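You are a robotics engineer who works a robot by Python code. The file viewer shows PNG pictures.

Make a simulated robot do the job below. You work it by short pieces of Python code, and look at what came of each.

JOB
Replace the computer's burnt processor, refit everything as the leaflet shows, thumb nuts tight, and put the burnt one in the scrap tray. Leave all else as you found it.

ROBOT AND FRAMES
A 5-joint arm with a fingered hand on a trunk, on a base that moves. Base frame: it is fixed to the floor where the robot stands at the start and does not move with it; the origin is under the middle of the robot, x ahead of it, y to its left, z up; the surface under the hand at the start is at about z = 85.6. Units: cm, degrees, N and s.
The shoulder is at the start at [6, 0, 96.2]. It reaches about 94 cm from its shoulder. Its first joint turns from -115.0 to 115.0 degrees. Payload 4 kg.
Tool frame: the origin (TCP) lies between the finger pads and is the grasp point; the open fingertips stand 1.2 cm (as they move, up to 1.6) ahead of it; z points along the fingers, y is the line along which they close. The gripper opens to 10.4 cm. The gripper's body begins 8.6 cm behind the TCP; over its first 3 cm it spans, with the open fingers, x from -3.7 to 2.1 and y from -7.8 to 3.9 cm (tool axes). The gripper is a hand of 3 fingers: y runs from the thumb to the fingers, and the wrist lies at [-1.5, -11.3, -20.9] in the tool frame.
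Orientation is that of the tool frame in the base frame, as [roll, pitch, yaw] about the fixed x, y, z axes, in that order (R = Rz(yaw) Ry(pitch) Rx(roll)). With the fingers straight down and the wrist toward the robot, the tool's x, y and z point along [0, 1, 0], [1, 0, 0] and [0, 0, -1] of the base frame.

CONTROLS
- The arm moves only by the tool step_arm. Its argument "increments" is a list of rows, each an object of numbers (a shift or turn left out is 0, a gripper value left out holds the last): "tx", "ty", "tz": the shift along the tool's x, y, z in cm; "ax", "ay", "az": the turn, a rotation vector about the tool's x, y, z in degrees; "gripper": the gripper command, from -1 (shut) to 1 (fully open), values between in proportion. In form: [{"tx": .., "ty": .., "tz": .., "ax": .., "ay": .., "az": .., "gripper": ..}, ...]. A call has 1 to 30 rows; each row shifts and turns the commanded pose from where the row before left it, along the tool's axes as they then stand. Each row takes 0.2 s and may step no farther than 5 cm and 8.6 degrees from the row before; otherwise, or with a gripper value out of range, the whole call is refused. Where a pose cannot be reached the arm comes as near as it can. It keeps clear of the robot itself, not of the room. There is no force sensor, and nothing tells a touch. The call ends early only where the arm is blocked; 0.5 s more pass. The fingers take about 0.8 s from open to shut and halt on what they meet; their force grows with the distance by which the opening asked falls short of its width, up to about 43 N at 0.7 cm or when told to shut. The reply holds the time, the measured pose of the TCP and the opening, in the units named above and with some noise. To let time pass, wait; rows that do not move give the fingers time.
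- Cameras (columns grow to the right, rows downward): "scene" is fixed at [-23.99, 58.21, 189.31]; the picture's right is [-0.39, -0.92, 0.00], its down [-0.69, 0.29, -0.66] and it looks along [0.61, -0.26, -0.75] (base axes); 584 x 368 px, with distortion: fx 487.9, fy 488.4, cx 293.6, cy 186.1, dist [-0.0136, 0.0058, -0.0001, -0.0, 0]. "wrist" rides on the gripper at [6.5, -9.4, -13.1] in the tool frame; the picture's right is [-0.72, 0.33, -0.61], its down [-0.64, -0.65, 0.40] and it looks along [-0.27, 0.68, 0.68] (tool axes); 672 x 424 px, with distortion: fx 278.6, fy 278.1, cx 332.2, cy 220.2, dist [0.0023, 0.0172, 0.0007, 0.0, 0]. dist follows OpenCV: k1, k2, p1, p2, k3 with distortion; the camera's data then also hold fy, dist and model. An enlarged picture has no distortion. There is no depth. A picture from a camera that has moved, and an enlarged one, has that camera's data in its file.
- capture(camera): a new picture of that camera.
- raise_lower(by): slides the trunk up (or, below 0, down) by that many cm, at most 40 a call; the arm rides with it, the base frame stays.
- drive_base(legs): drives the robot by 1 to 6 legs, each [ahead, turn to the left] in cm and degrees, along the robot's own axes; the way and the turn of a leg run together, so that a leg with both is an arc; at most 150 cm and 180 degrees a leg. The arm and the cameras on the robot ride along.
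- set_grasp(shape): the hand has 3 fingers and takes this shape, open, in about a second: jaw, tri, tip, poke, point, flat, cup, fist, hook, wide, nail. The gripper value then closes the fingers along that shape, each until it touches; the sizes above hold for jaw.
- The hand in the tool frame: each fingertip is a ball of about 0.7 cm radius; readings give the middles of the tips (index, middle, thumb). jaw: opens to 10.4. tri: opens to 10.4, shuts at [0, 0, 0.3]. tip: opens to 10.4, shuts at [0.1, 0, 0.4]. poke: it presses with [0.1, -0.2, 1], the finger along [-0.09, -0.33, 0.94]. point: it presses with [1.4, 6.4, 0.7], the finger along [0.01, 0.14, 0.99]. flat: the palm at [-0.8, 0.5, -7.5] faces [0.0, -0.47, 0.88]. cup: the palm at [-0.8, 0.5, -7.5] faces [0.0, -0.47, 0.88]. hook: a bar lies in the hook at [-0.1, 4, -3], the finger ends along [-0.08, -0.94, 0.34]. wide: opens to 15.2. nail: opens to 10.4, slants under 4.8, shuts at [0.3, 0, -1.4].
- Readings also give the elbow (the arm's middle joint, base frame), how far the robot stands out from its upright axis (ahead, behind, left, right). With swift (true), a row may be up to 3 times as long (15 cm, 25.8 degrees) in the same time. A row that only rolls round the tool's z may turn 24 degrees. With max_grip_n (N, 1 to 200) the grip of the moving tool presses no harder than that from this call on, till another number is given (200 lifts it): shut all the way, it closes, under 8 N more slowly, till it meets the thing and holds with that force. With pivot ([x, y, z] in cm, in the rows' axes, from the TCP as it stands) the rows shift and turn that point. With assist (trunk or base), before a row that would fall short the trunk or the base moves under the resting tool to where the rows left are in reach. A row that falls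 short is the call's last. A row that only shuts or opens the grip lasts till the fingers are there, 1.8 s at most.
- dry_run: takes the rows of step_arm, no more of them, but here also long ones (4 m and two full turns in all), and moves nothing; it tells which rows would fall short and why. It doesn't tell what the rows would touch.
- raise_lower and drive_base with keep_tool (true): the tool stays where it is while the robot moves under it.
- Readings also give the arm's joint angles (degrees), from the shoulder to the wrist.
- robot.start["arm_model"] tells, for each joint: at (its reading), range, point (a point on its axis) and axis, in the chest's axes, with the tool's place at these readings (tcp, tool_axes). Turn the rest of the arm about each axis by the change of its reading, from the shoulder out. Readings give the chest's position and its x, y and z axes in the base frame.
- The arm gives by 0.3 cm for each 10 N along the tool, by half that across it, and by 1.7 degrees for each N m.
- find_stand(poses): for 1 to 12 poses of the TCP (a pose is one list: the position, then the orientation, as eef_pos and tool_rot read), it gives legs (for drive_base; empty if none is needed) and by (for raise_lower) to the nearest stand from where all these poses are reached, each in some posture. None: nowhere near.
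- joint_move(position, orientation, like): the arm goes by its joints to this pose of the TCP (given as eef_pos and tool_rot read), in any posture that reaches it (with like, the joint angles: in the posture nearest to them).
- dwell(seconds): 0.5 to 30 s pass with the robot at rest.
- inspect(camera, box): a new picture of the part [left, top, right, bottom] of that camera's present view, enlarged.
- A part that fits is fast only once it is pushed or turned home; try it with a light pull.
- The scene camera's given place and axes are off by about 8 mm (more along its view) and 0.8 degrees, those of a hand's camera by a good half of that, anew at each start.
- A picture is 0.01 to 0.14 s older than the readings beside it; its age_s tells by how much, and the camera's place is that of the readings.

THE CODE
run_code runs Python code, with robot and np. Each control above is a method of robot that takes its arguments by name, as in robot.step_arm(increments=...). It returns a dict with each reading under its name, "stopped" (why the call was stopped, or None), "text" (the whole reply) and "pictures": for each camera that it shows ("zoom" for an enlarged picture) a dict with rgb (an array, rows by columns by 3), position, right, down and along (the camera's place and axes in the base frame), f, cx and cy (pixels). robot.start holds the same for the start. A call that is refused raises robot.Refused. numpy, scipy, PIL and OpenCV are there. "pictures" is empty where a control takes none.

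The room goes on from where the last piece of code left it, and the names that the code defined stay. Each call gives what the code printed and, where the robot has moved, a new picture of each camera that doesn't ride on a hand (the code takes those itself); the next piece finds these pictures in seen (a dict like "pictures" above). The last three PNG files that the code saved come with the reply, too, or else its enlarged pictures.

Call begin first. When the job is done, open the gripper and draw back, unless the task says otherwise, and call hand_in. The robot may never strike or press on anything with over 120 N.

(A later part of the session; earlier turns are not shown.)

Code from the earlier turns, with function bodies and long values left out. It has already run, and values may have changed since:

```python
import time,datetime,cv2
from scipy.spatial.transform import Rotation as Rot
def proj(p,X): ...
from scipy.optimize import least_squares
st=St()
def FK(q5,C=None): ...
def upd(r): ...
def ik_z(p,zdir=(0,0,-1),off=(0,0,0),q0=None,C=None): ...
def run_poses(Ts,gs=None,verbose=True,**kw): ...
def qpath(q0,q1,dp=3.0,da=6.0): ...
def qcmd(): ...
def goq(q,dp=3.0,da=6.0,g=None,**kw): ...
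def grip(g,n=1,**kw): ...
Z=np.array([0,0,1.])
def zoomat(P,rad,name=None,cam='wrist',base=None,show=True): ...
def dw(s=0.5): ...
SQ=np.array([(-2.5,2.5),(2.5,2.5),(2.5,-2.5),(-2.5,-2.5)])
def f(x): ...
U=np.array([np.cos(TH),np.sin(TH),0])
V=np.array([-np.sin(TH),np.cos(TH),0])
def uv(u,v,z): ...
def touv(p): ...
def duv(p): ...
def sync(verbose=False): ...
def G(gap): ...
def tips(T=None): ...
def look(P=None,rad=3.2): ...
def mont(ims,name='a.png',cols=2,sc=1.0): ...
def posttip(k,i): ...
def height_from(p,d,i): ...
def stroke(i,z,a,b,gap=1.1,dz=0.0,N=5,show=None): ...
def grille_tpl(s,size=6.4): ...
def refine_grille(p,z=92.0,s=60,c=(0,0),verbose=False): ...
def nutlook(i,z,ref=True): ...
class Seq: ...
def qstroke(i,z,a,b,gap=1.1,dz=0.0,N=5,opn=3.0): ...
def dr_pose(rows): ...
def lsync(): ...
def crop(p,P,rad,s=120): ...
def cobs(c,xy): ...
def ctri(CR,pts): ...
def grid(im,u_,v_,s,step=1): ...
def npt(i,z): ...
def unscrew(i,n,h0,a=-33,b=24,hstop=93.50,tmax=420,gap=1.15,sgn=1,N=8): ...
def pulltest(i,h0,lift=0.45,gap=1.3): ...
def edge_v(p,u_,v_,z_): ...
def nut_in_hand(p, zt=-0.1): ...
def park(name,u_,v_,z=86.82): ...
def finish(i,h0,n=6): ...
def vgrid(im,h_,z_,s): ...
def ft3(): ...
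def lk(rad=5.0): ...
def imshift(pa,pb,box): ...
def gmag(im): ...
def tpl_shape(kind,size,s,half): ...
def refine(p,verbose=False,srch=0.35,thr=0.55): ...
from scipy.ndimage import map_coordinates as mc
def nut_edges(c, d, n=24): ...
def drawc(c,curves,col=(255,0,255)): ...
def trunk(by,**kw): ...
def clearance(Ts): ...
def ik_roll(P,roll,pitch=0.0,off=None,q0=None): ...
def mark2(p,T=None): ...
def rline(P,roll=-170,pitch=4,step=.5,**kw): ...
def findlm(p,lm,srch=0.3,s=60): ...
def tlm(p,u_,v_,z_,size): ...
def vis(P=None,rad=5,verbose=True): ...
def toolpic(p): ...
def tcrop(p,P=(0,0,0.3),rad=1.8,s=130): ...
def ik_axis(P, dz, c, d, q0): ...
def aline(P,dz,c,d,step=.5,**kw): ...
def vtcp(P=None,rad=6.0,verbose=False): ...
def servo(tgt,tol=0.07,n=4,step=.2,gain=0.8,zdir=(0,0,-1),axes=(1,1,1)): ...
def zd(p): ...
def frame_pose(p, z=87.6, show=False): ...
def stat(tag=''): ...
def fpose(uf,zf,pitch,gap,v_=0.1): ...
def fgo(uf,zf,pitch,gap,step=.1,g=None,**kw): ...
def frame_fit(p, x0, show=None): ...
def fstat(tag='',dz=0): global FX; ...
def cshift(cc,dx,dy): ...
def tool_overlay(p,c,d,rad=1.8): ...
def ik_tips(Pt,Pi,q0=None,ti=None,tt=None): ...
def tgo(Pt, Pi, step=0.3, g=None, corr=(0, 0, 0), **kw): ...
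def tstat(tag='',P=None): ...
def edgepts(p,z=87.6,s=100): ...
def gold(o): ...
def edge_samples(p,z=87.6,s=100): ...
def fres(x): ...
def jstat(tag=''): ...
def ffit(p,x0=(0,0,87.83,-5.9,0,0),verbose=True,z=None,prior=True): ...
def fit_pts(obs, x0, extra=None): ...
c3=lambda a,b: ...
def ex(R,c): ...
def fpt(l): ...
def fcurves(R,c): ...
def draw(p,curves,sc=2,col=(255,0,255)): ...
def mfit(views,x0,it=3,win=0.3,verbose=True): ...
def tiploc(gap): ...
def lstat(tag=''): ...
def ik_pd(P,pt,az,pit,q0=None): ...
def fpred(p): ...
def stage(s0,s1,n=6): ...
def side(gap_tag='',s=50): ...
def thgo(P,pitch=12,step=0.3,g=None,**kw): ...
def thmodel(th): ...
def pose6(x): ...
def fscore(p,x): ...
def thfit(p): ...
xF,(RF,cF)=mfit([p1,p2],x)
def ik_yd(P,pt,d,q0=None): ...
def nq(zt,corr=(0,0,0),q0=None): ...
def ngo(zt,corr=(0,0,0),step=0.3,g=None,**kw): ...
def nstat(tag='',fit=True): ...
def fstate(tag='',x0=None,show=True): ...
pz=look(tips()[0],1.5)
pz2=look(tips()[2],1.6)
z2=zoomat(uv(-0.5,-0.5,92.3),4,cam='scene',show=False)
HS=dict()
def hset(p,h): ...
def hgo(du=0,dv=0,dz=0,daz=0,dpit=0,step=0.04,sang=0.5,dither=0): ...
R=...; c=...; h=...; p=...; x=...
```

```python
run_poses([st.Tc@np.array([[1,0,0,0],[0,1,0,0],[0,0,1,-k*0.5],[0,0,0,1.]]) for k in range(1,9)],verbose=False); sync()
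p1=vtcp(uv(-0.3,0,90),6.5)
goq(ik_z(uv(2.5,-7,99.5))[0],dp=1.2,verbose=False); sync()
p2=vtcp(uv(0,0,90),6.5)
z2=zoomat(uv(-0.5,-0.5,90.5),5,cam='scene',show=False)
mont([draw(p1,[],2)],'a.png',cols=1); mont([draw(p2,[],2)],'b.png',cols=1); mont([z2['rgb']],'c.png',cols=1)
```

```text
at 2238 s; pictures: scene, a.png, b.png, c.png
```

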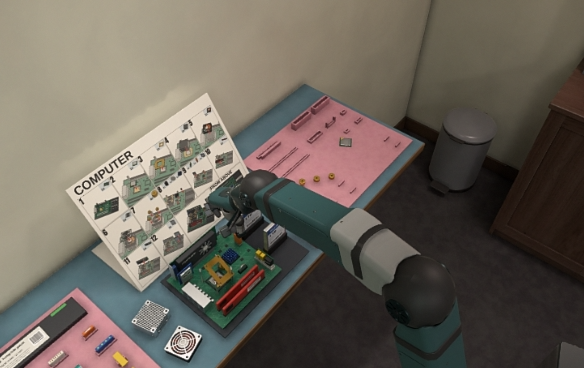

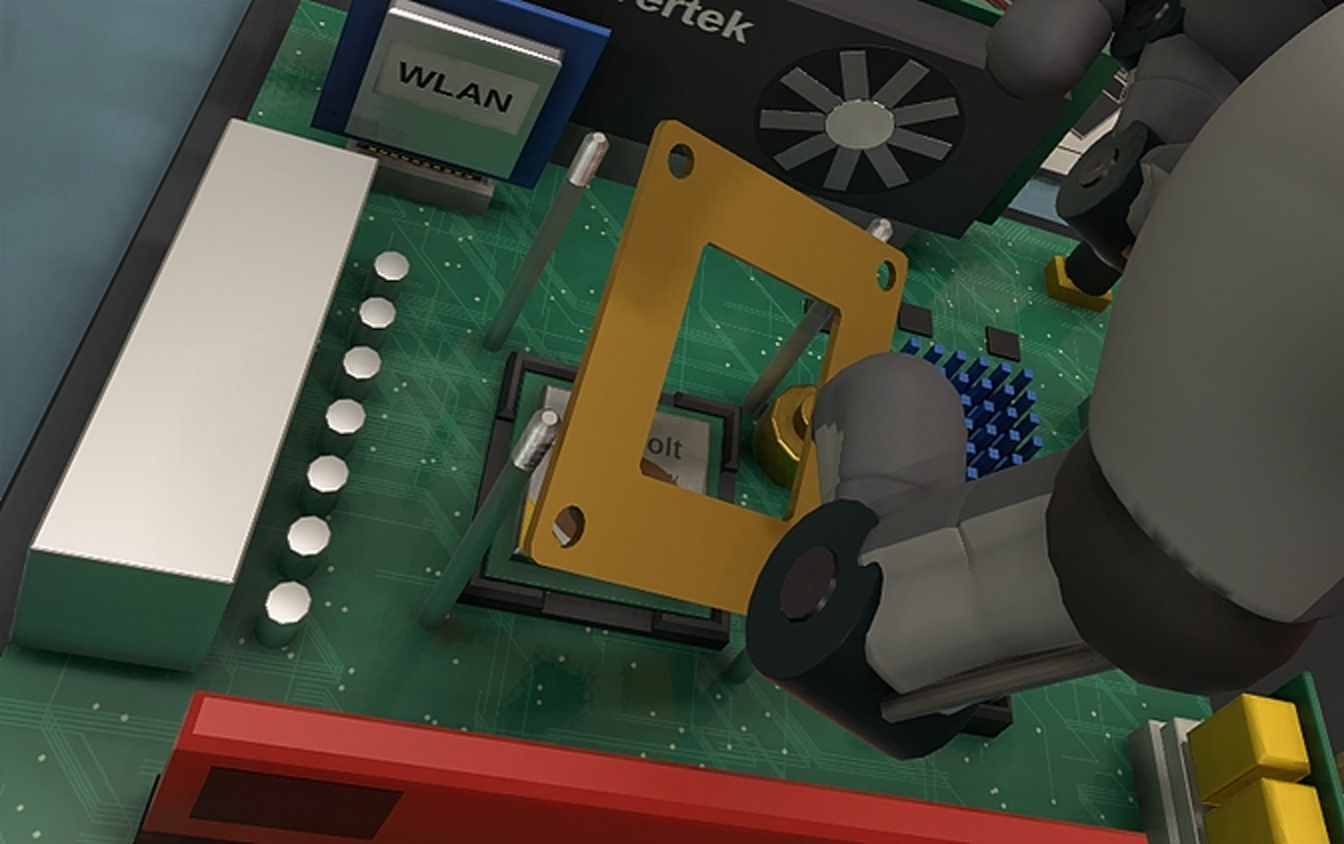

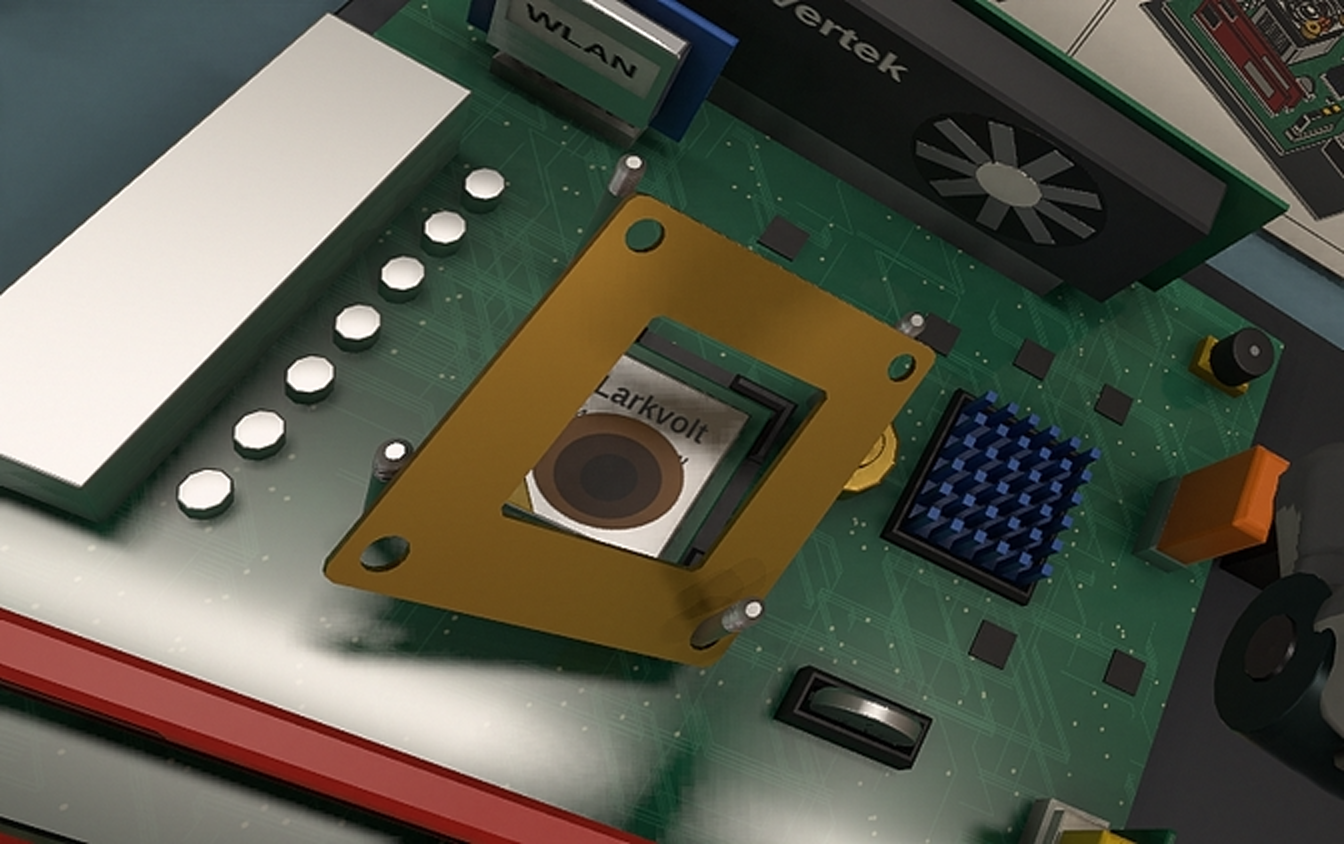

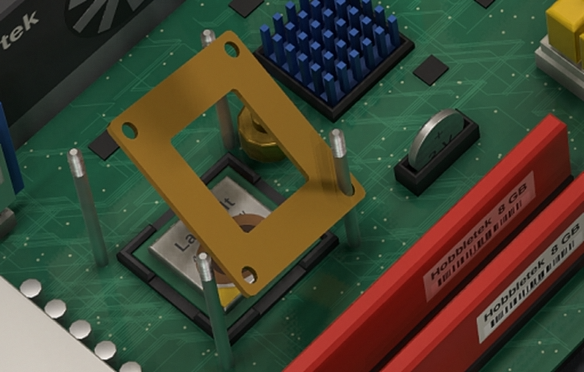

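```python
c2_=lambda a,b:np.array([(a+0.5)/2-0.5,(b+0.5)/2-0.5])
obs=[(p1,(2.5,2.5,0),c2_(680,160)),(p1,(2.5,-2.5,0),c2_(886,275)),(p1,(-2.5,2.5,0),c2_(568,527)),
     (p2,(2.5,2.5,0),c2_(645,235)),(p2,(2.5,-2.5,0),c2_(902,367)),(p2,(-2.5,2.5,0),c2_(384,553)),(p2,(-2.5,-2.5,0),c2_(705,636))]
x,_,fun=fit_pts(obs,[-0.6,-0.6,91.8,28,-28,3]); print(x,np.round(fun,1))
xF,(RF,cF)=mfit([p1,p2],x)
for i in range(4):
    o=uv(*SQ[i],92.77); print(i,'top local',duv(RF.T@(o-cF)))
print('hole',touv(fpt((-2.5,-2.5,0))),'corner',touv(fpt((-2.94,-2.94,-0.15))),'axes',duv(RF@U),duv(RF@V),duv(RF@Z))
for a in [(3,3),(3,-3),(-3,3),(3,0),(-3,0)]: print(a,touv(fpt(a+(0,))))
mont([draw(p2,fcurves(RF,cF),1)],'a.png',cols=1)
```

```text
[ -0.81  -0.45  92.17  28.34 -28.23   4.55] [ 0.4  0.1  0.2  0.5  0.  -0.2 -0.5 -0.4 -0.6  0.2  0.  -0.   0.4 -0.3]
fit [ -0.83  -0.44  92.23  28.24 -28.06   4.3    0.  ] n [42, 43] res 0.008
0 top local [-1.36  3.14 -0.25]
1 top local [ 3.05  2.21 -2.41]
2 top local [ 3.29 -2.19 -0.05]
3 top local [-1.12 -1.27  2.11]
hole [-2.57 -2.53 89.97] corner [-2.81 -2.82 89.45] axes [ 0.88 -0.05  0.47] [-0.18  0.88  0.44] [-0.43 -0.47  0.77]
(3, 3) [ 1.26  2.06 94.94]
(3, -3) [ 2.37 -3.22 92.33]
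(-3, 3) [-4.03  2.34 92.13]
(3, 0) [ 1.82 -0.58 93.63]
(-3, 0) [-3.47 -0.3  90.82]
at 2238 s; pictures: a.png
```

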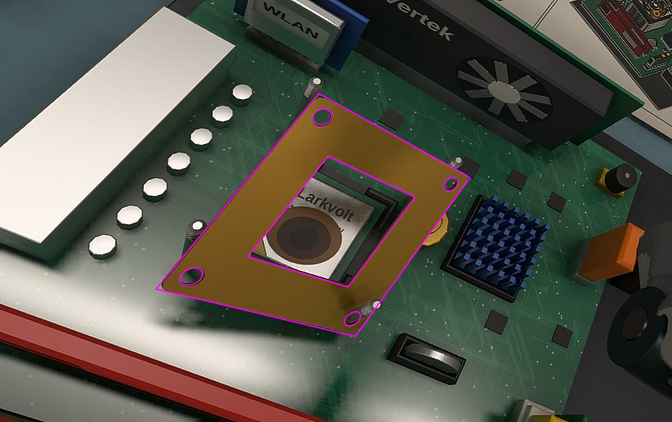

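```python
goq(ik_z(uv(-3,0,102))[0],dp=1.5,verbose=False); sync()
r=robot.set_grasp(shape='jaw'); upd(r); st.g=1.0
grip(G(6.8),5,max_grip_n=10,verbose=False); dw(0.5); print(ft3()); sync()
TH=np.array([0.0,-4.18,0.3])
def thgo(P,pitch=12,step=0.3,g=None,**kw):
    q1=ik_z(P,zd(pitch),off=TH)[0]
    Ts=qpath(qcmd(),q1,dp=step,da=3.0)
    run_poses(Ts,None if g is None else [g]*len(Ts),**kw)
e_=fpt((-3,1.2,-0.075)); print(touv(e_))
thgo(uv(-4.9,0.6,96.5),pitch=20,step=1.5,verbose=False); sync()
thgo(uv(-4.75,0.6,92.6),pitch=20,step=0.6,verbose=False); lsync()
thgo(uv(-4.55,0.6,91.45),pitch=20,step=0.2,verbose=False)
p=jstat(); p,x,R,c,h=fstate('start',xF)
for u_ in (-4.3,-4.1,-3.95):
    thgo(uv(u_,0.6,91.45),pitch=20,step=0.06,verbose=False)
    x0=x.copy(); 
    best=max([np.r_[touv(h-pose6([0,0,0,28.2,-28.1,yw])[0]@(-2.5*U-2.5*V-0.075*Z)),28.2,-28.1,yw] for yw in np.arange(-8,6,1.0)],key=lambda xx:fscore(vtcp_cache,xx)) if (vtcp_cache:=vtcp(uv(-0.3,0,90.5),6.5)) else None
    p,x,R,c,h=fstate(str(u_),best)
    if x[5]<-2.5: break
mont([draw(p,fcurves(R,c),1)],'a.png',cols=1)
```

```text
gap 7.12 [ 0.62  4.1   0.43 -1.13  4.03  0.45  0.07 -4.19  0.31]
[-3.66  0.79 91.29]
 tcp [-0.67  0.68 93.05] err [ 0.06  0.04 -0.11] idx [ 3.33  1.34 94.04] mid [ 3.29 -0.41 94.  ] th [-4.5   0.7  91.33] gap 7.13 nlm 10
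start err [ 0.07  0.03 -0.12] rot [ 31.66 -32.68   8.26] hole [-1.5  -2.7  89.16] [-2.23 -2.14 89.9 ] tip0 [-1.25  2.81 -0.41] tip2 [ 3.03 -2.81 -0.11] n_t [-0.53 -0.21 -0.82] gap 7.13
-4.3 err [ 0.   -0.04 -0.11] rot [ 14.65   4.03 -24.27] hole [-19.09   9.91 103.14] [ -1.12   0.   100.49] tip0 [-3.82 -2.66 -8.2 ] tip2 [ 2.72 -4.98 -6.83] n_t [-0.26  0.34 -0.9 ] gap 7.11
at 2251 s; pictures: scene, a.png
```

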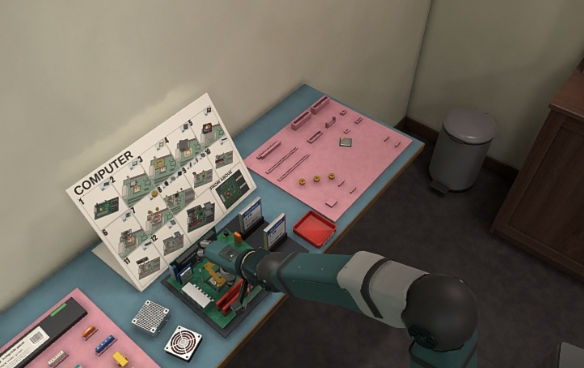

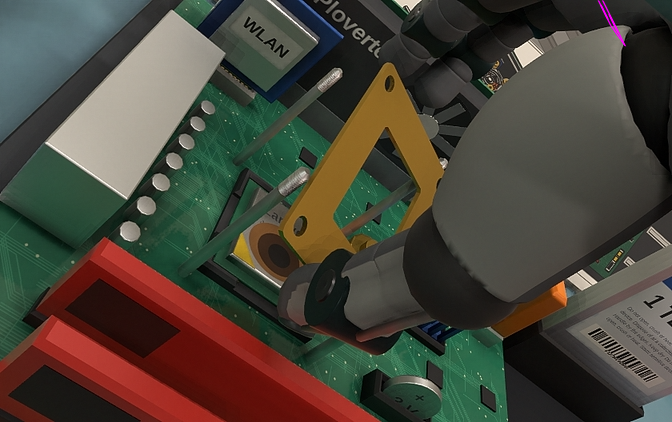

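```python
from scipy import ndimage as ndi
def hpose(y):
    R=Rot.from_rotvec(np.radians(y[1]*U+y[2]*V+y[3]*Z)).as_matrix()
    return R,uv(-2.52,-2.52,y[0])-R@(-2.5*U-2.5*V-0.075*Z)
def h2x(y):
    R,c=hpose(y); return np.r_[touv(c),y[1:4]]
def hfit(p,y0,cands=None,verbose=True):
    y=np.array(y0,float)
    if cands is not None: y=np.array(max(cands,key=lambda yy:fscore(p,h2x(yy))),float)
    g=cv2.GaussianBlur(gold(np.asarray(p['rgb'])),(0,0),0.6); o=np.array(p['position'])
    lab,n=ndi.label(g<0.17); cen=[]
    for k,sl in enumerate(ndi.find_objects(lab)):
        a=(lab[sl]==k+1).sum()
        if 20<a<900: cen.append(np.array(ndi.center_of_mass(lab[sl]==k+1))[::-1]+[sl[1].start,sl[0].start])
    cen=np.array(cen).reshape(-1,2)
    for it in range(3):
        R,c=hpose(y); lo=duv(R.T@(o-c)); pts=[]; hs=[]
        for du,dv in [(1,0),(0,1),(0,-1),(-1,0)]:
            for r0,sg in [(3.0,1),(1.625,-1)]:
                vis_=sg*(du*lo[0]+dv*lo[1]-r0)>0
                if vis_: continue
                for t in np.linspace(-1,1,13)*(2.4 if sg>0 else 1.3):
                    rr=r0+sg*np.linspace(-0.3,0.3,61)
                    X=c+np.outer(du*rr+abs(dv)*t,R@U)+np.outer(dv*rr+abs(du)*t,R@V)
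                    xy=np.array(proj(p,X)); pr=mc(g,[xy[:,1],xy[:,0]],order=1); d=-np.gradient(pr); k=d.argmax()
                    if 8<k<52 and d[k]>0.008 and pr[k-8]>0.2 and pr[k+8]<0.14: pts.append((du,dv,r0,X[k]))
        for a,b in SQ[:3]:
            px=np.ravel(proj(p,c+R@(U*a+V*b-0.075*Z)))
            if len(cen):
                dd=np.linalg.norm(cen-px,axis=1)
                if dd.min()<9: hs.append((a,b,cen[dd.argmin()]))
        def fr(y_):
            R,c=hpose(y_); n=R@Z; r=[]
            for du,dv,r0,X0 in pts:
                d=X0-o; X=o+d*((c-o)@n)/(d@n); l=R.T@(X-c); r.append(du*(l@U)+dv*(l@V)-r0)
            for a,b,px in hs: r+=list((np.ravel(proj(p,c+R@(U*a+V*b-0.075*Z)))-px)*0.06)
            return np.r_[r,(y_-y)*[0.02,0.002,0.002,0.002]]
        so=least_squares(fr,y,loss='soft_l1',f_scale=0.03); y=so.x
    R,c=hpose(y)
    if verbose: print('  hole z %.2f rot'%y[0],y[1:],'n',len(pts),len(hs),'res %.3f'%np.median(abs(so.fun)),'tip0',duv(R.T@(uv(-2.5,2.5,92.77)-c)),'tip2',duv(R.T@(uv(2.5,-2.5,92.77)-c)))
    return y,R,c
for pp in (p1,p2): hfit(pp,[89.95,28.2,-28.1,4.3])
p=jstat()
y,R,c=hfit(p,[0,0,0,0],[[89.95,28.2,-28.1,yw] for yw in np.arange(-8,7,1.0)])
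mont([draw(p,fcurves(R,c),2)],'a.png',cols=1)
```

```text
hole z 89.91 rot [ 28.01 -28.33   4.9 ] n 51 3 res 0.010 tip0 [-1.31  3.15 -0.25] tip2 [ 3.27 -2.23 -0.07]
  hole z 89.88 rot [ 28.33 -28.1    4.54] n 43 3 res 0.010 tip0 [-1.34  3.17 -0.24] tip2 [ 3.28 -2.17 -0.03]
 tcp [-0.48  0.6  93.06] err [-0.   -0.03 -0.11] idx [ 3.52  1.26 94.05] mid [ 3.47 -0.49 94.01] th [-4.31  0.63 91.34] gap 7.11 nlm 9
  hole z 89.86 rot [ 28.03 -28.41   4.09] n 28 2 res 0.014 tip0 [-1.36  3.19 -0.2 ] tip2 [ 3.29 -2.14 -0.06]
at 2251 s; pictures: a.png
```

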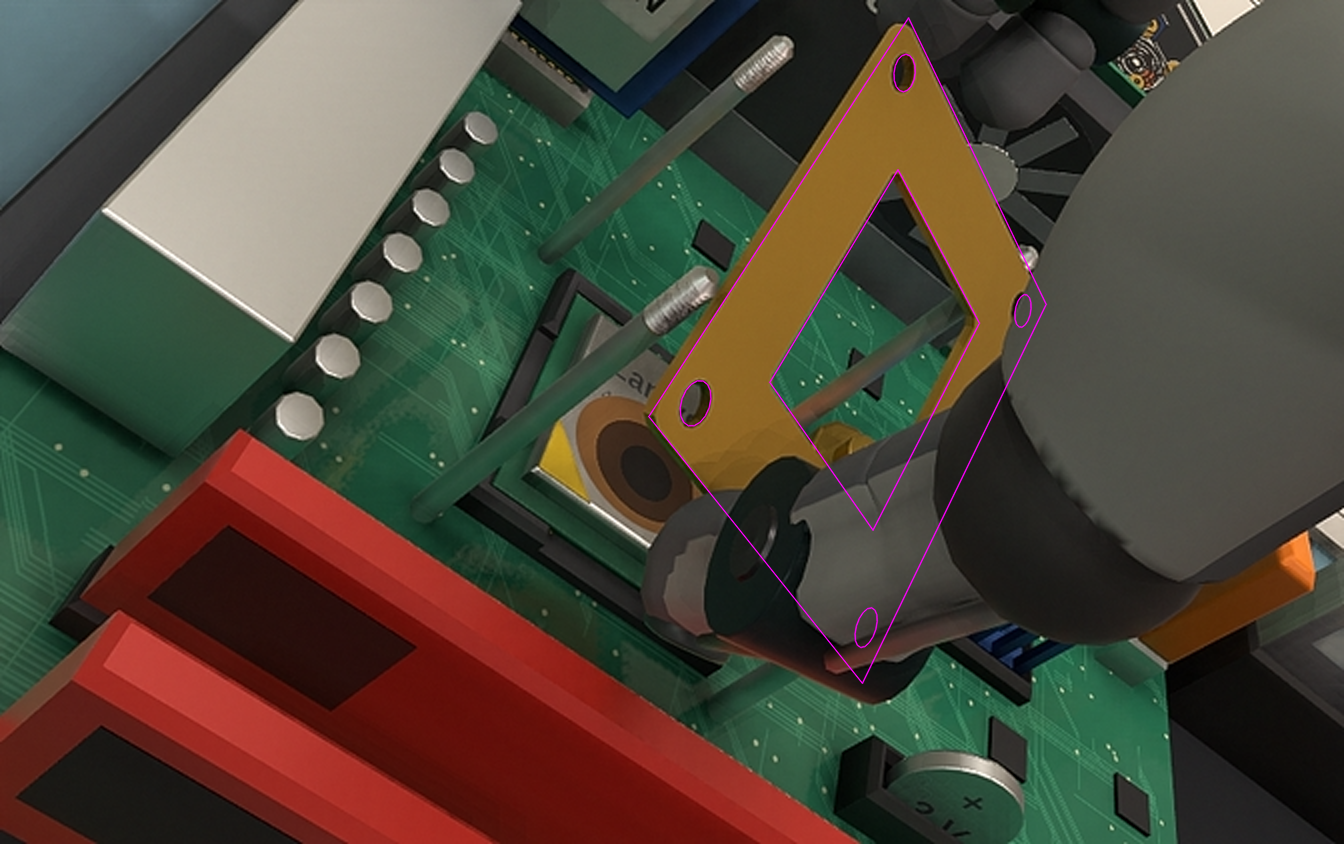

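```python
for u_ in (-4.15,-4.0,-3.88,-3.76,-3.65):
    thgo(uv(u_,0.62,91.45),pitch=20,step=0.05,verbose=False)
    p=jstat(str(u_)); y,R,c=hfit(p,y,[[y[0],y[1],y[2],yw] for yw in np.arange(-10,7,1.0)])
    if y[3]<-2.8: break
mont([draw(p,fcurves(R,c),1)],'a.png',cols=1)
```

```text
-4.15 tcp [-0.36  0.6  93.18] err [-0.04 -0.06  0.02] idx [ 3.63  1.26 94.17] mid [ 3.59 -0.49 94.14] th [-4.31  0.59 91.47] gap 7.15 nlm 8
  hole z 89.86 rot [ 28.1  -28.42   4.03] n 27 2 res 0.010 tip0 [-1.37  3.19 -0.2 ] tip2 [ 3.29 -2.13 -0.06]
-4.0 tcp [-0.19  0.66 93.1 ] err [-0.01 -0.   -0.06] idx [ 3.81  1.32 94.08] mid [ 3.76 -0.43 94.04] th [-4.03  0.53 91.42] gap 6.91 nlm 9
  hole z 89.86 rot [ 27.82 -28.03   0.53] n 28 2 res 0.012 tip0 [-1.69  3.25 -0.1 ] tip2 [ 3.26 -1.8  -0.09]
-3.88 tcp [-0.11  0.66 93.22] err [-0.05 -0.    0.06] idx [ 3.89  1.32 94.21] mid [ 3.85 -0.43 94.17] th [-3.94  0.52 91.53] gap 6.96 nlm 9
  hole z 89.86 rot [ 27.76 -27.98  -1.3 ] n 27 2 res 0.012 tip0 [-1.86  3.27 -0.05] tip2 [ 3.24 -1.63 -0.12]
-3.76 tcp [ 0.    0.65 93.22] err [-0.06 -0.01  0.05] idx [ 4.    1.31 94.2 ] mid [ 3.95 -0.44 94.17] th [-3.83  0.52 91.53] gap 6.76 nlm 8
  hole z 89.85 rot [ 27.72 -28.07  -1.76] n 27 2 res 0.019 tip0 [-1.9   3.28 -0.03] tip2 [ 3.23 -1.59 -0.14]
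-3.65 tcp [ 0.15  0.6  93.25] err [-0.03 -0.05  0.09] idx [ 4.15  1.27 94.23] mid [ 4.1  -0.48 94.2 ] th [-3.86  0.52 91.45] gap 6.87 nlm 10
  hole z 89.85 rot [ 27.81 -28.29  -2.27] n 27 2 res 0.011 tip0 [-1.94  3.28 -0.04] tip2 [ 3.23 -1.54 -0.17]
at 2256 s; pictures: scene, a.png
```

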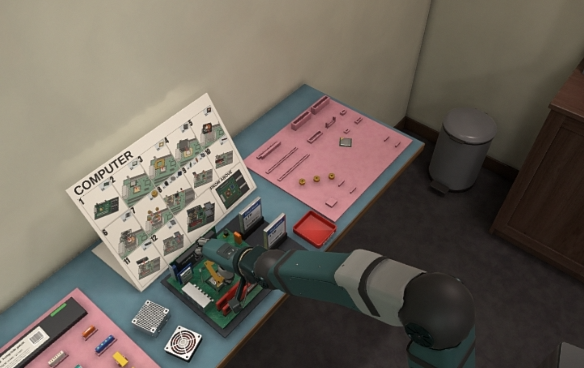

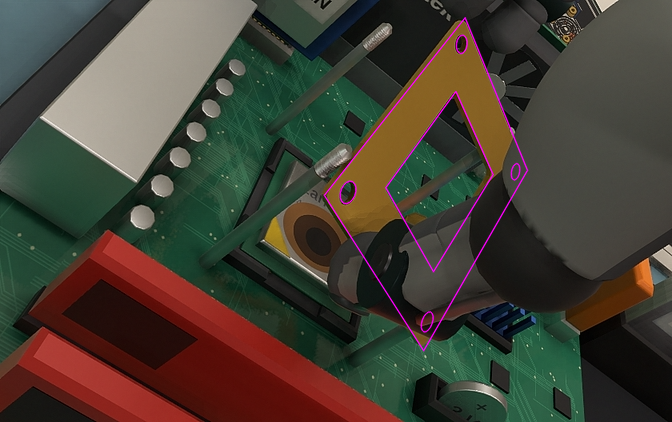

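```python
for u_ in (-3.55,-3.45,-3.35):
    thgo(uv(u_,0.62,91.4),pitch=20,step=0.05,verbose=False)
    p=jstat(str(u_)); y,R,c=hfit(p,y,[[y[0],y[1],y[2],yw] for yw in np.arange(-10,7,1.0)])
    if y[3]<-4.3: break
thgo(uv(-4.2,0.5,91.4),pitch=20,step=0.1,verbose=False); lsync()
thgo(uv(-4.15,-1.05,90.7),pitch=23,step=0.25,verbose=False)
p=jstat('side'); y,R,c=hfit(p,y)
RF,cF=R,c
for t in (-0.5,-1,-1.5): print(touv(fpt((-3,t,0))),touv(fpt((-3,t,-0.15))))
mont([draw(p,fcurves(R,c),1)],'a.png',cols=1)
```

```text
-3.55 tcp [ 0.15  0.67 93.2 ] err [-0.12  0.01  0.09] idx [ 4.15  1.33 94.17] mid [ 4.11 -0.42 94.13] th [-3.86  0.58 91.41] gap 7.2 nlm 10
  hole z 89.83 rot [ 27.79 -28.69  -2.63] n 27 2 res 0.011 tip0 [-1.96  3.29 -0.02] tip2 [ 3.23 -1.51 -0.2 ]
-3.45 tcp [ 0.19  0.58 93.17] err [-0.18 -0.08  0.05] idx [ 4.19  1.25 94.13] mid [ 4.15 -0.51 94.1 ] th [-3.64  0.54 91.41] gap 6.82 nlm 10
  hole z 89.82 rot [ 27.96 -28.83  -3.04] n 27 2 res 0.010 tip0 [-1.99  3.3  -0.02] tip2 [ 3.23 -1.47 -0.21]
-3.35 tcp [ 0.22  0.63 93.14] err [-0.26 -0.03  0.03] idx [ 4.22  1.29 94.11] mid [ 4.17 -0.46 94.07] th [-3.74  0.5  91.4 ] gap 6.78 nlm 10
  hole z 89.82 rot [ 27.9  -28.96  -3.24] n 28 2 res 0.015 tip0 [-2.01  3.3  -0.01] tip2 [ 3.22 -1.46 -0.23]
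side tcp [-0.49 -1.21 92.44] err [-0.07  0.01 -0.17] idx [ 3.48 -0.76 93.66] mid [ 3.35 -2.51 93.58] th [-4.35 -1.06 90.48] gap 6.91 nlm 11
  hole z 89.86 rot [ 28.22 -28.23  -1.9 ] n 40 2 res 0.019 tip0 [-1.92  3.28 -0.09] tip2 [ 3.23 -1.57 -0.17]
[-3.17 -0.71 90.61] [-3.1  -0.65 90.5 ]
[-3.13 -1.16 90.38] [-3.06 -1.09 90.27]
[-3.08 -1.6  90.15] [-3.01 -1.53 90.04]
at 2263 s; pictures: scene, a.png
```

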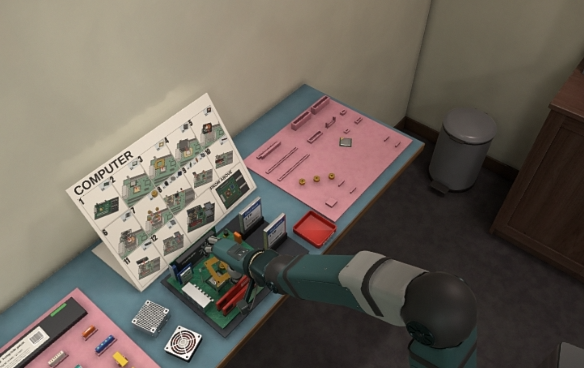

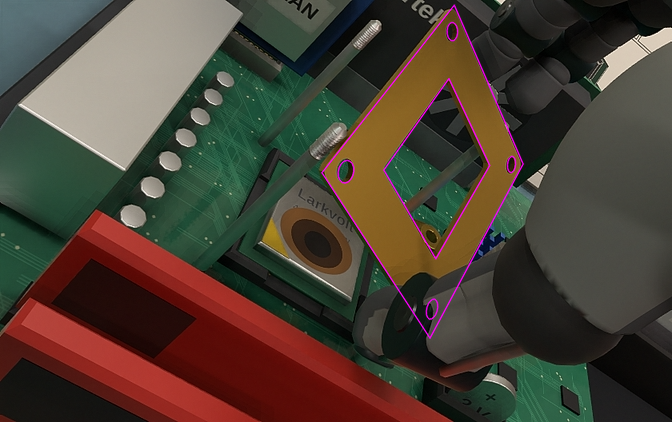

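```python
thgo(uv(-4.6,-0.5,93),pitch=20,step=0.5,verbose=False); thgo(uv(-5,0,99),pitch=15,step=1.2,verbose=False); sync()
r=robot.set_grasp(shape='tip'); upd(r); st.g=1.0
grip(G(6.4),5,max_grip_n=10,verbose=False); dw(0.5); print(ft3()); sync()
def edge_at(side,v_,w=-0.15):
    ts=np.linspace(-3,3,61); P=np.array([touv(fpt((3*side,t,w))) for t in ts]); return np.array([np.interp(v_,P[:,1],P[:,k]) for k in range(3)])
print(edge_at(-1,0.7),edge_at(1,0.7),edge_at(-1,-1.1),edge_at(1,-1.1))
Pt,Pi=uv(-4.1,0.6,90.6),uv(3.15,0.6,93.6)
q,gap,e=ik_tips(Pt,Pi,(15,8,129,-21,0)); up=-FK(q)[:3,2]; print(gap,q)
qq,_,_=ik_tips(Pt+up*4+U*0.5,Pi+up*4+U*0.5,q); goq(qq,dp=1.0,verbose=False); sync()
tgo(Pt+up*1.2,Pi+up*1.2,step=0.5,verbose=False); lsync()
tgo(Pt,Pi,step=0.2,verbose=False)
p=tstat('open',uv(-0.3,0,90.5)); y,R,c=hfit(p,y)
mont([draw(p,fcurves(R,c),1)],'a.png',cols=1)
```

```text
gap 6.51 [-0.05  3.89  0.37 -0.94 -0.34 -4.71 -0.04 -4.02  0.3 ]
[-3.23  0.7  91.2 ] [ 1.98  0.7  94.34] [-3.05 -1.1  90.26] [ 2.16 -1.1  93.4 ]
6.3161774132376065 [ 14.95   8.03 126.35 -14.59   0.49]
open tcp [-0.67  0.51 92.46] err [-0.06 -0.08  0.01] idx [ 3.05  0.45 93.66] th [-4.24  0.48 90.6 ] gap 6.51 nlm 10
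  hole z 89.83 rot [ 27.93 -28.29  -2.63] n 31 1 res 0.010 tip0 [-1.97  3.29 -0.03] tip2 [ 3.23 -1.5  -0.16]
at 2274 s; pictures: scene, a.png
```

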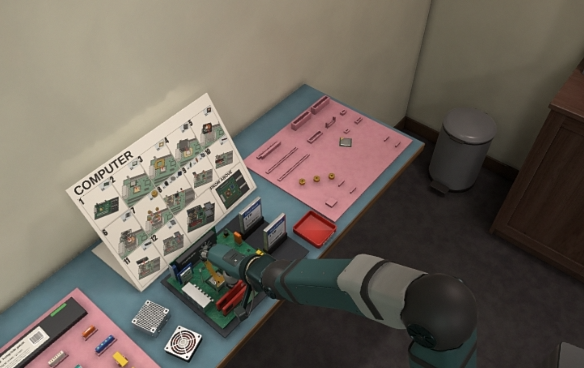

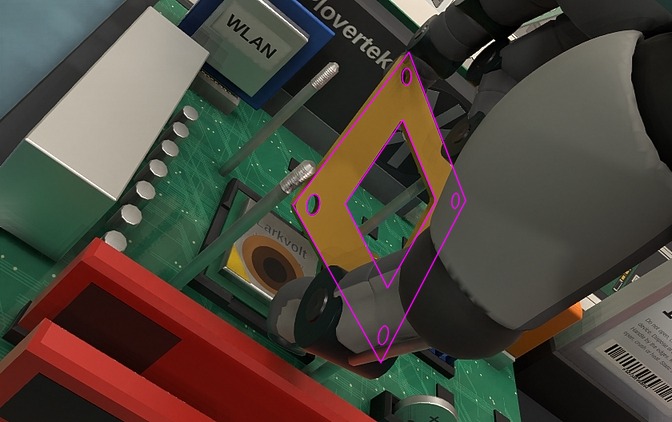

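```python
ims=[]
for g_ in (5.8,5.4):
    grip(G(g_),2,max_grip_n=10,verbose=False); dw(0.6)
    p=tstat(str(g_),uv(-0.3,0,90.5)); y,R,c=hfit(p,y,[[y[0],y[1]+a,y[2]-b,y[3]+w] for a in (0,2,4) for b in (0,2,4) for w in (-2,0,2)]); ims.append(draw(p,fcurves(R,c),1))
mont(ims,'a.png',cols=2)
```

```text
5.8 tcp [-0.65  0.5  92.45] err [-0.04 -0.08  0.  ] idx [ 2.78  0.47 93.44] th [-3.97  0.48 90.7 ] gap 5.92 nlm 10
  hole z 89.82 rot [ 27.97 -28.32  -2.32] n 30 1 res 0.011 tip0 [-1.94  3.29 -0.03] tip2 [ 3.24 -1.52 -0.15]
5.4 tcp [-0.64  0.51 92.41] err [-0.03 -0.08 -0.03] idx [ 2.52  0.51 93.34] th [-3.71  0.49 90.75] gap 5.31 nlm 10
  hole z 89.81 rot [ 28.07 -29.38  -2.31] n 28 1 res 0.013 tip0 [-1.91  3.3  -0.05] tip2 [ 3.24 -1.54 -0.25]
at 2278 s; pictures: scene, a.png
```

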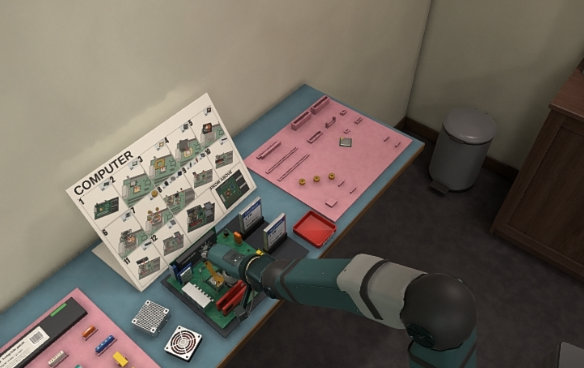

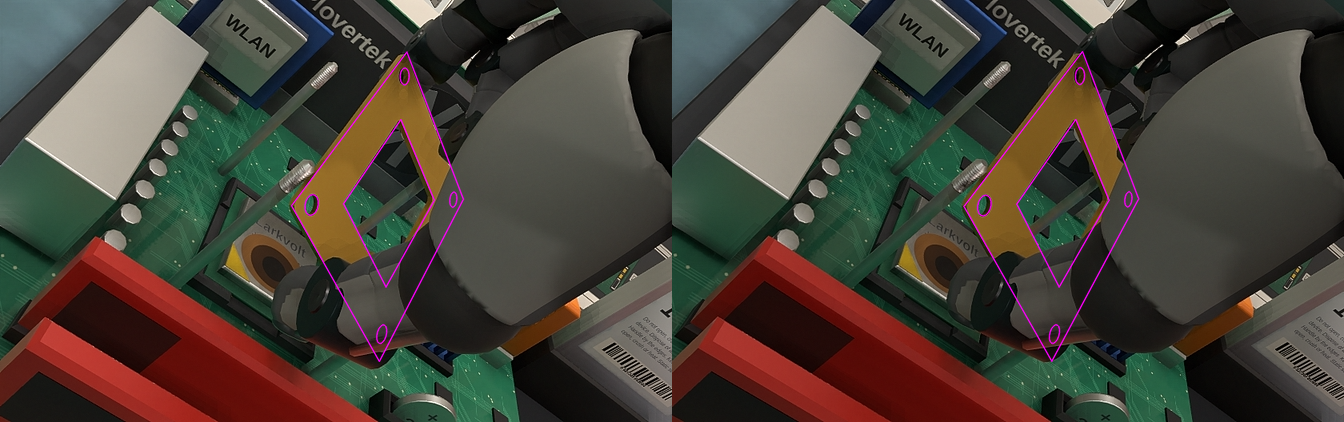

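```python
ims=[]
for dz in (0.2,0.4):
    tgo(Pt+Z*dz+U*0.25*dz,Pi+Z*dz*0.7+U*0.25*dz,step=0.05,verbose=False); dw(0.5)
    p=tstat(str(dz),uv(-0.3,0,90.5)); y,R,c=hfit(p,y,[[y[0]+h_,y[1]+a,y[2]-b,y[3]+w] for h_ in (0,0.3) for a in (0,2,4) for b in (0,2,4) for w in (-2,0,2)]); ims.append(draw(p,fcurves(R,c),1))
mont(ims,'a.png',cols=2)
```

```text
0.2 tcp [-0.54  0.5  92.7 ] err [ 0.02 -0.08  0.09] idx [ 2.63  0.51 93.62] th [-3.78  0.51 91.03] gap 5.39 nlm 10
  hole z 89.84 rot [ 27.79 -29.51  -3.25] n 28 2 res 0.008 tip0 [-2.    3.29 -0.02] tip2 [ 3.22 -1.47 -0.29]
0.4 tcp [-0.54  0.53 92.79] err [-0.04 -0.05  0.  ] idx [ 2.63  0.53 93.67] th [-3.74  0.53 91.19] gap 5.4 nlm 10
  hole z 89.83 rot [ 27.81 -29.33  -3.52] n 28 2 res 0.012 tip0 [-2.03  3.3  -0.01] tip2 [ 3.21 -1.44 -0.28]
at 2282 s; pictures: scene, a.png
```

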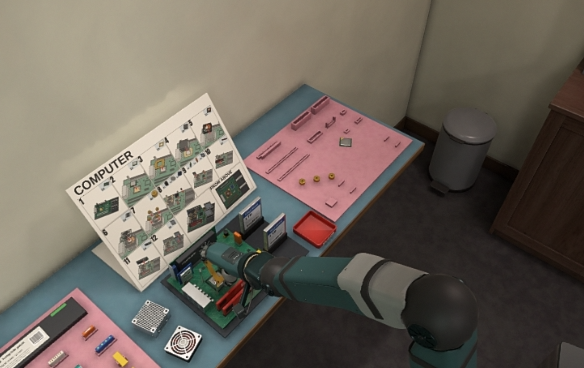

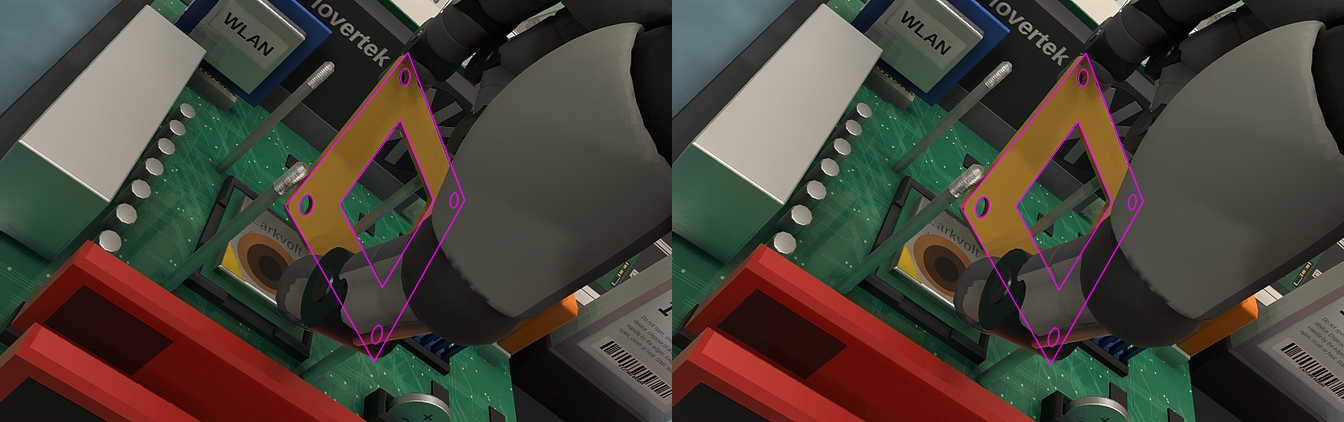

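```python
ims=[]
def cands(y,dh=(0,),dr=(0,),dp=(0,),dw_=(-4,-2,0)):
    return [[y[0]+h_,y[1]+a,y[2]+b,y[3]+w] for h_ in dh for a in dr for b in dp for w in dw_]
Pt1,Pi1=Pt+Z*0.3+U*0.1,Pi+Z*0.25+U*0.1
for du in (0.08,0.2,0.32,0.44):
    tgo(Pt1+U*du,Pi1+U*du,step=0.05,verbose=False)
    p=tstat(str(du),uv(-0.3,0,90.5)); y,R,c=hfit(p,y,cands(y,dp=(-2,0,2),dw_=(-6,-4,-2,0))); ims.append(draw(p,fcurves(R,c),1))
    if duv(p['Tv'][:3,3]-st.Tc[:3,3])[0]<-0.25: break
mont(ims[-2:],'a.png',cols=2)
```

```text
0.08 tcp [-0.45  0.49 92.83] err [-0.03 -0.09  0.11] idx [ 2.71  0.5  93.69] th [-3.76  0.5  91.07] gap 5.29 nlm 10
  hole z 89.83 rot [ 27.89 -29.54  -3.75] n 28 2 res 0.010 tip0 [-2.04  3.3  -0.02] tip2 [ 3.21 -1.43 -0.31]
0.2 tcp [-0.37  0.54 92.83] err [-0.06 -0.04  0.1 ] idx [ 2.81  0.38 93.75] th [-3.8   0.47 91.09] gap 5.4 nlm 10
  hole z 89.81 rot [ 28.06 -28.97  -4.16] n 28 1 res 0.009 tip0 [-2.09  3.31  0.  ] tip2 [ 3.21 -1.36 -0.25]
0.32 tcp [-0.3   0.55 92.85] err [-0.11 -0.04  0.13] idx [ 2.75  0.51 93.69] th [-3.74  0.47 91.13] gap 5.3 nlm 9
  hole z 89.82 rot [ 27.87 -29.24  -4.47] n 28 1 res 0.010 tip0 [-2.11  3.31  0.01] tip2 [ 3.2  -1.35 -0.28]
0.44 tcp [-0.12  0.47 92.76] err [-0.05 -0.11  0.04] idx [ 2.79  0.55 93.5 ] th [-3.66  0.55 90.97] gap 5.23 nlm 10
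  hole z 89.81 rot [ 28.02 -28.66  -5.31] n 27 1 res 0.008 tip0 [-2.2   3.32  0.04] tip2 [ 3.19 -1.25 -0.24]
at 2286 s; pictures: scene, a.png
```

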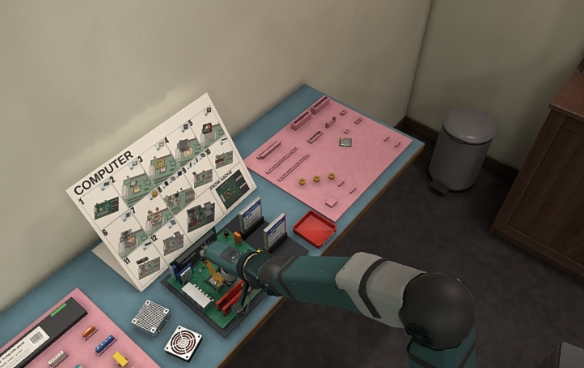

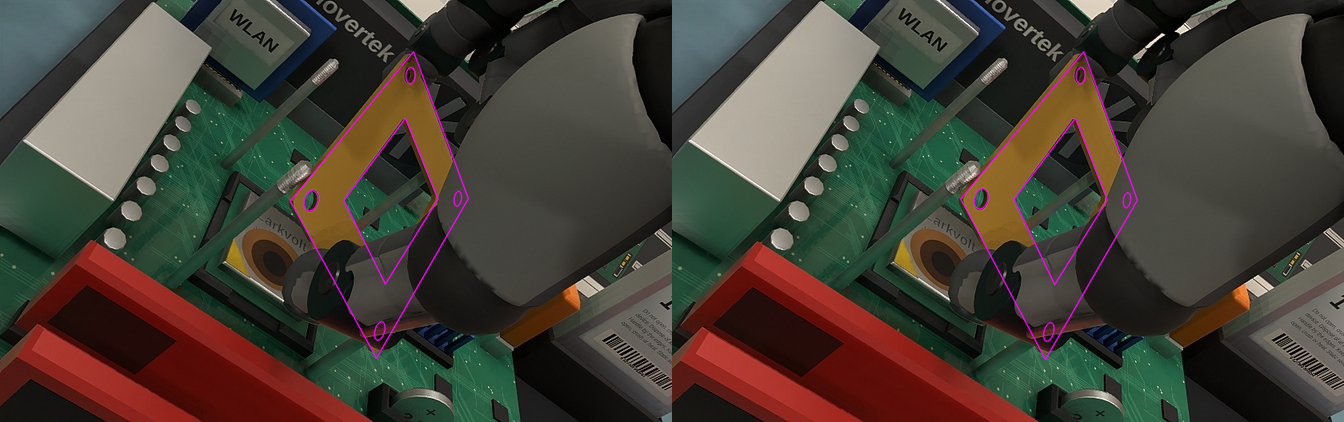

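```python
ims=[]
grip(G(6.4),2,verbose=False); dw(0.5); lsync()
TH=np.array([0.0,-3.98,0.3])
thgo(uv(-3.85,0.75,90.95),pitch=22,step=0.1,verbose=False)
for u_ in (-3.6,-3.45,-3.3,-3.15,-3.0):
    thgo(uv(u_,0.75,91.0),pitch=22,step=0.05,verbose=False)
    p=tstat(str(u_),uv(-0.3,0,90.5)); y,R,c=hfit(p,y,cands(y,dr=(-12,-8,-4,0),dp=(-2,0,2),dw_=(-8,-6,-4,-2,0))); ims.append(draw(p,fcurves(R,c),1))
    if duv(p['Tv'][:3,3]-st.Tc[:3,3])[0]<-0.27: break
mont(ims[-2:],'a.png',cols=2)
```

```text
-3.6 tcp [ 0.08  0.73 92.81] err [ 0.11 -0.07  0.04] idx [ 3.85  0.77 93.89] th [-3.65  0.74 90.98] gap 6.64 nlm 10
  hole z 89.83 rot [ 28.13 -28.61  -4.8 ] n 25 2 res 0.012 tip0 [-2.17  3.31 -0.  ] tip2 [ 3.19 -1.3  -0.24]
-3.45 tcp [ 0.12  0.77 92.73] err [-0.01 -0.03 -0.04] idx [ 3.89  0.81 93.8 ] th [-3.45  1.   90.94] gap 6.73 nlm 10
  hole z 89.84 rot [ 28.15 -28.64  -4.95] n 23 2 res 0.011 tip0 [-2.19  3.31 -0.01] tip2 [ 3.18 -1.29 -0.25]
-3.3 tcp [ 0.22  0.76 92.73] err [-0.06 -0.04 -0.04] idx [ 3.99  0.8  93.8 ] th [-3.47  1.05 90.97] gap 6.51 nlm 10
  hole z 89.83 rot [ 28.18 -28.6   -5.09] n 26 2 res 0.010 tip0 [-2.2   3.31 -0.  ] tip2 [ 3.18 -1.27 -0.24]
-3.15 tcp [ 0.27  0.75 92.7 ] err [-0.16 -0.04 -0.06] idx [ 4.04  0.8  93.78] th [-3.45  0.98 90.9 ] gap 6.67 nlm 10
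  hole z 89.83 rot [ 28.21 -28.58  -5.28] n 25 2 res 0.011 tip0 [-2.22  3.31  0.  ] tip2 [ 3.18 -1.26 -0.25]
-3.0 tcp [ 0.31  0.72 92.71] err [-0.26 -0.07 -0.05] idx [ 4.09  0.77 93.78] th [-3.4   0.96 90.91] gap 6.7 nlm 10
  hole z 89.82 rot [ 28.18 -28.68  -5.95] n 25 1 res 0.007 tip0 [-2.27  3.32  0.03] tip2 [ 3.17 -1.19 -0.26]
at 2295 s; pictures: scene, a.png
```

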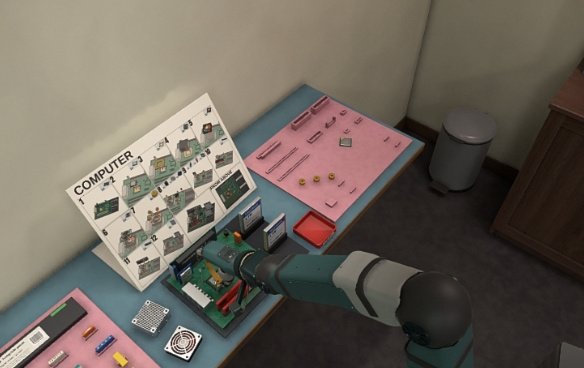

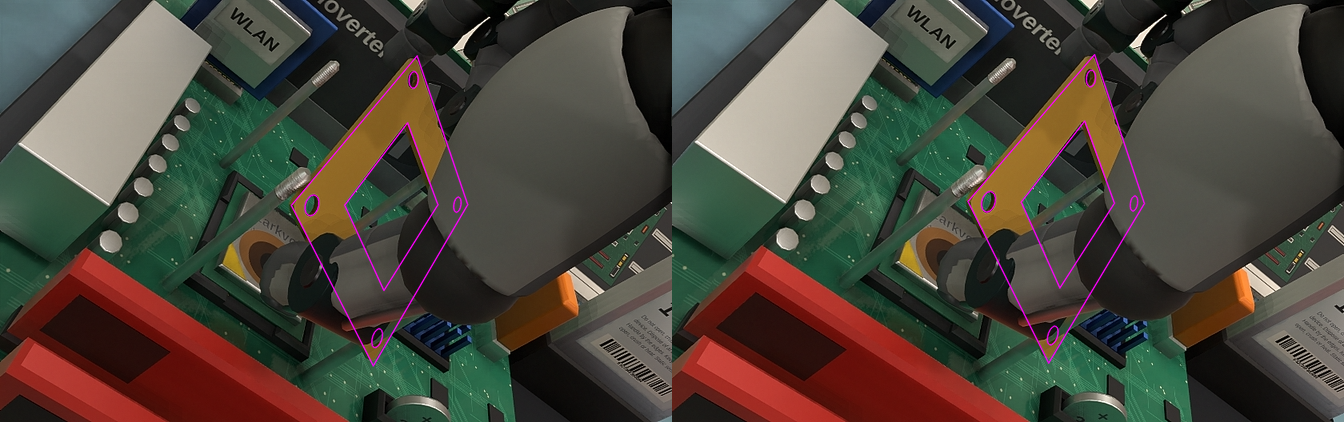

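```python
thgo(uv(-3.6,0.75,90.95),pitch=22,step=0.06,verbose=False)
thgo(uv(-4.15,0.7,91.0),pitch=22,step=0.1,verbose=False); lsync()
thgo(uv(-4.0,-0.8,90.5),pitch=18,step=0.25,verbose=False)
thgo(uv(-3.9,-1.8,90.0),pitch=16,step=0.2,verbose=False); lsync()
thgo(uv(-3.55,-1.8,89.3),pitch=16,step=0.15,verbose=False)
thgo(uv(-3.25,-1.82,88.95),pitch=16,step=0.12,verbose=False)
p=tstat('under',uv(-0.3,0,90.5)); y,R,c=hfit(p,y,cands(y,dw_=(-2,0,2,4)))
thgo(uv(-2.9,-1.85,89.55),pitch=16,step=0.05,verbose=False)
for k in range(4):
    p=tstat('t%d'%k,uv(-0.3,0,90.5)); y,R,c=hfit(p,y)
    if k<3: dw(6)
mont([draw(p,fcurves(R,c),1)],'a.png',cols=1)
```

```text
under tcp [ 0.5  -2.03 90.22] err [ 0.01  0.02 -0.11] idx [ 4.36 -2.24 90.9 ] th [-3.25 -1.83 88.77] gap 6.53 nlm 11
  hole z 89.83 rot [ 28.35 -28.45  -4.32] n 36 2 res 0.010 tip0 [-2.13  3.3  -0.03] tip2 [ 3.2  -1.34 -0.22]
t0 tcp [ 0.73 -2.07 90.74] err [-0.11  0.02 -0.2 ] idx [ 4.59 -2.29 91.42] th [-3.23 -1.84 89.39] gap 6.54 nlm 10
  hole z 89.86 rot [ 28.32 -28.32  -4.04] n 38 3 res 0.021 tip0 [-2.12  3.29 -0.05] tip2 [ 3.19 -1.37 -0.22]
t1 tcp [ 0.63 -2.05 90.69] err [-0.21  0.03 -0.24] idx [ 4.49 -2.26 91.36] th [-3.12 -1.52 89.4 ] gap 6.54 nlm 10
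  hole z 89.88 rot [ 28.31 -28.34  -3.9 ] n 35 2 res 0.011 tip0 [-2.12  3.28 -0.07] tip2 [ 3.18 -1.4  -0.24]
t2 tcp [ 0.62 -2.05 90.68] err [-0.22  0.04 -0.25] idx [ 4.48 -2.25 91.35] th [-3.13 -1.51 89.4 ] gap 6.58 nlm 10
  hole z 89.88 rot [ 28.29 -28.25  -4.06] n 35 2 res 0.010 tip0 [-2.13  3.28 -0.06] tip2 [ 3.18 -1.38 -0.23]
t3 tcp [ 0.61 -2.05 90.68] err [-0.23  0.04 -0.25] idx [ 4.47 -2.26 91.35] th [-3.14 -1.52 89.4 ] gap 6.57 nlm 10
  hole z 89.88 rot [ 28.3  -28.27  -4.05] n 35 2 res 0.011 tip0 [-2.13  3.28 -0.06] tip2 [ 3.18 -1.38 -0.23]
at 2327 s; pictures: scene, a.png
```

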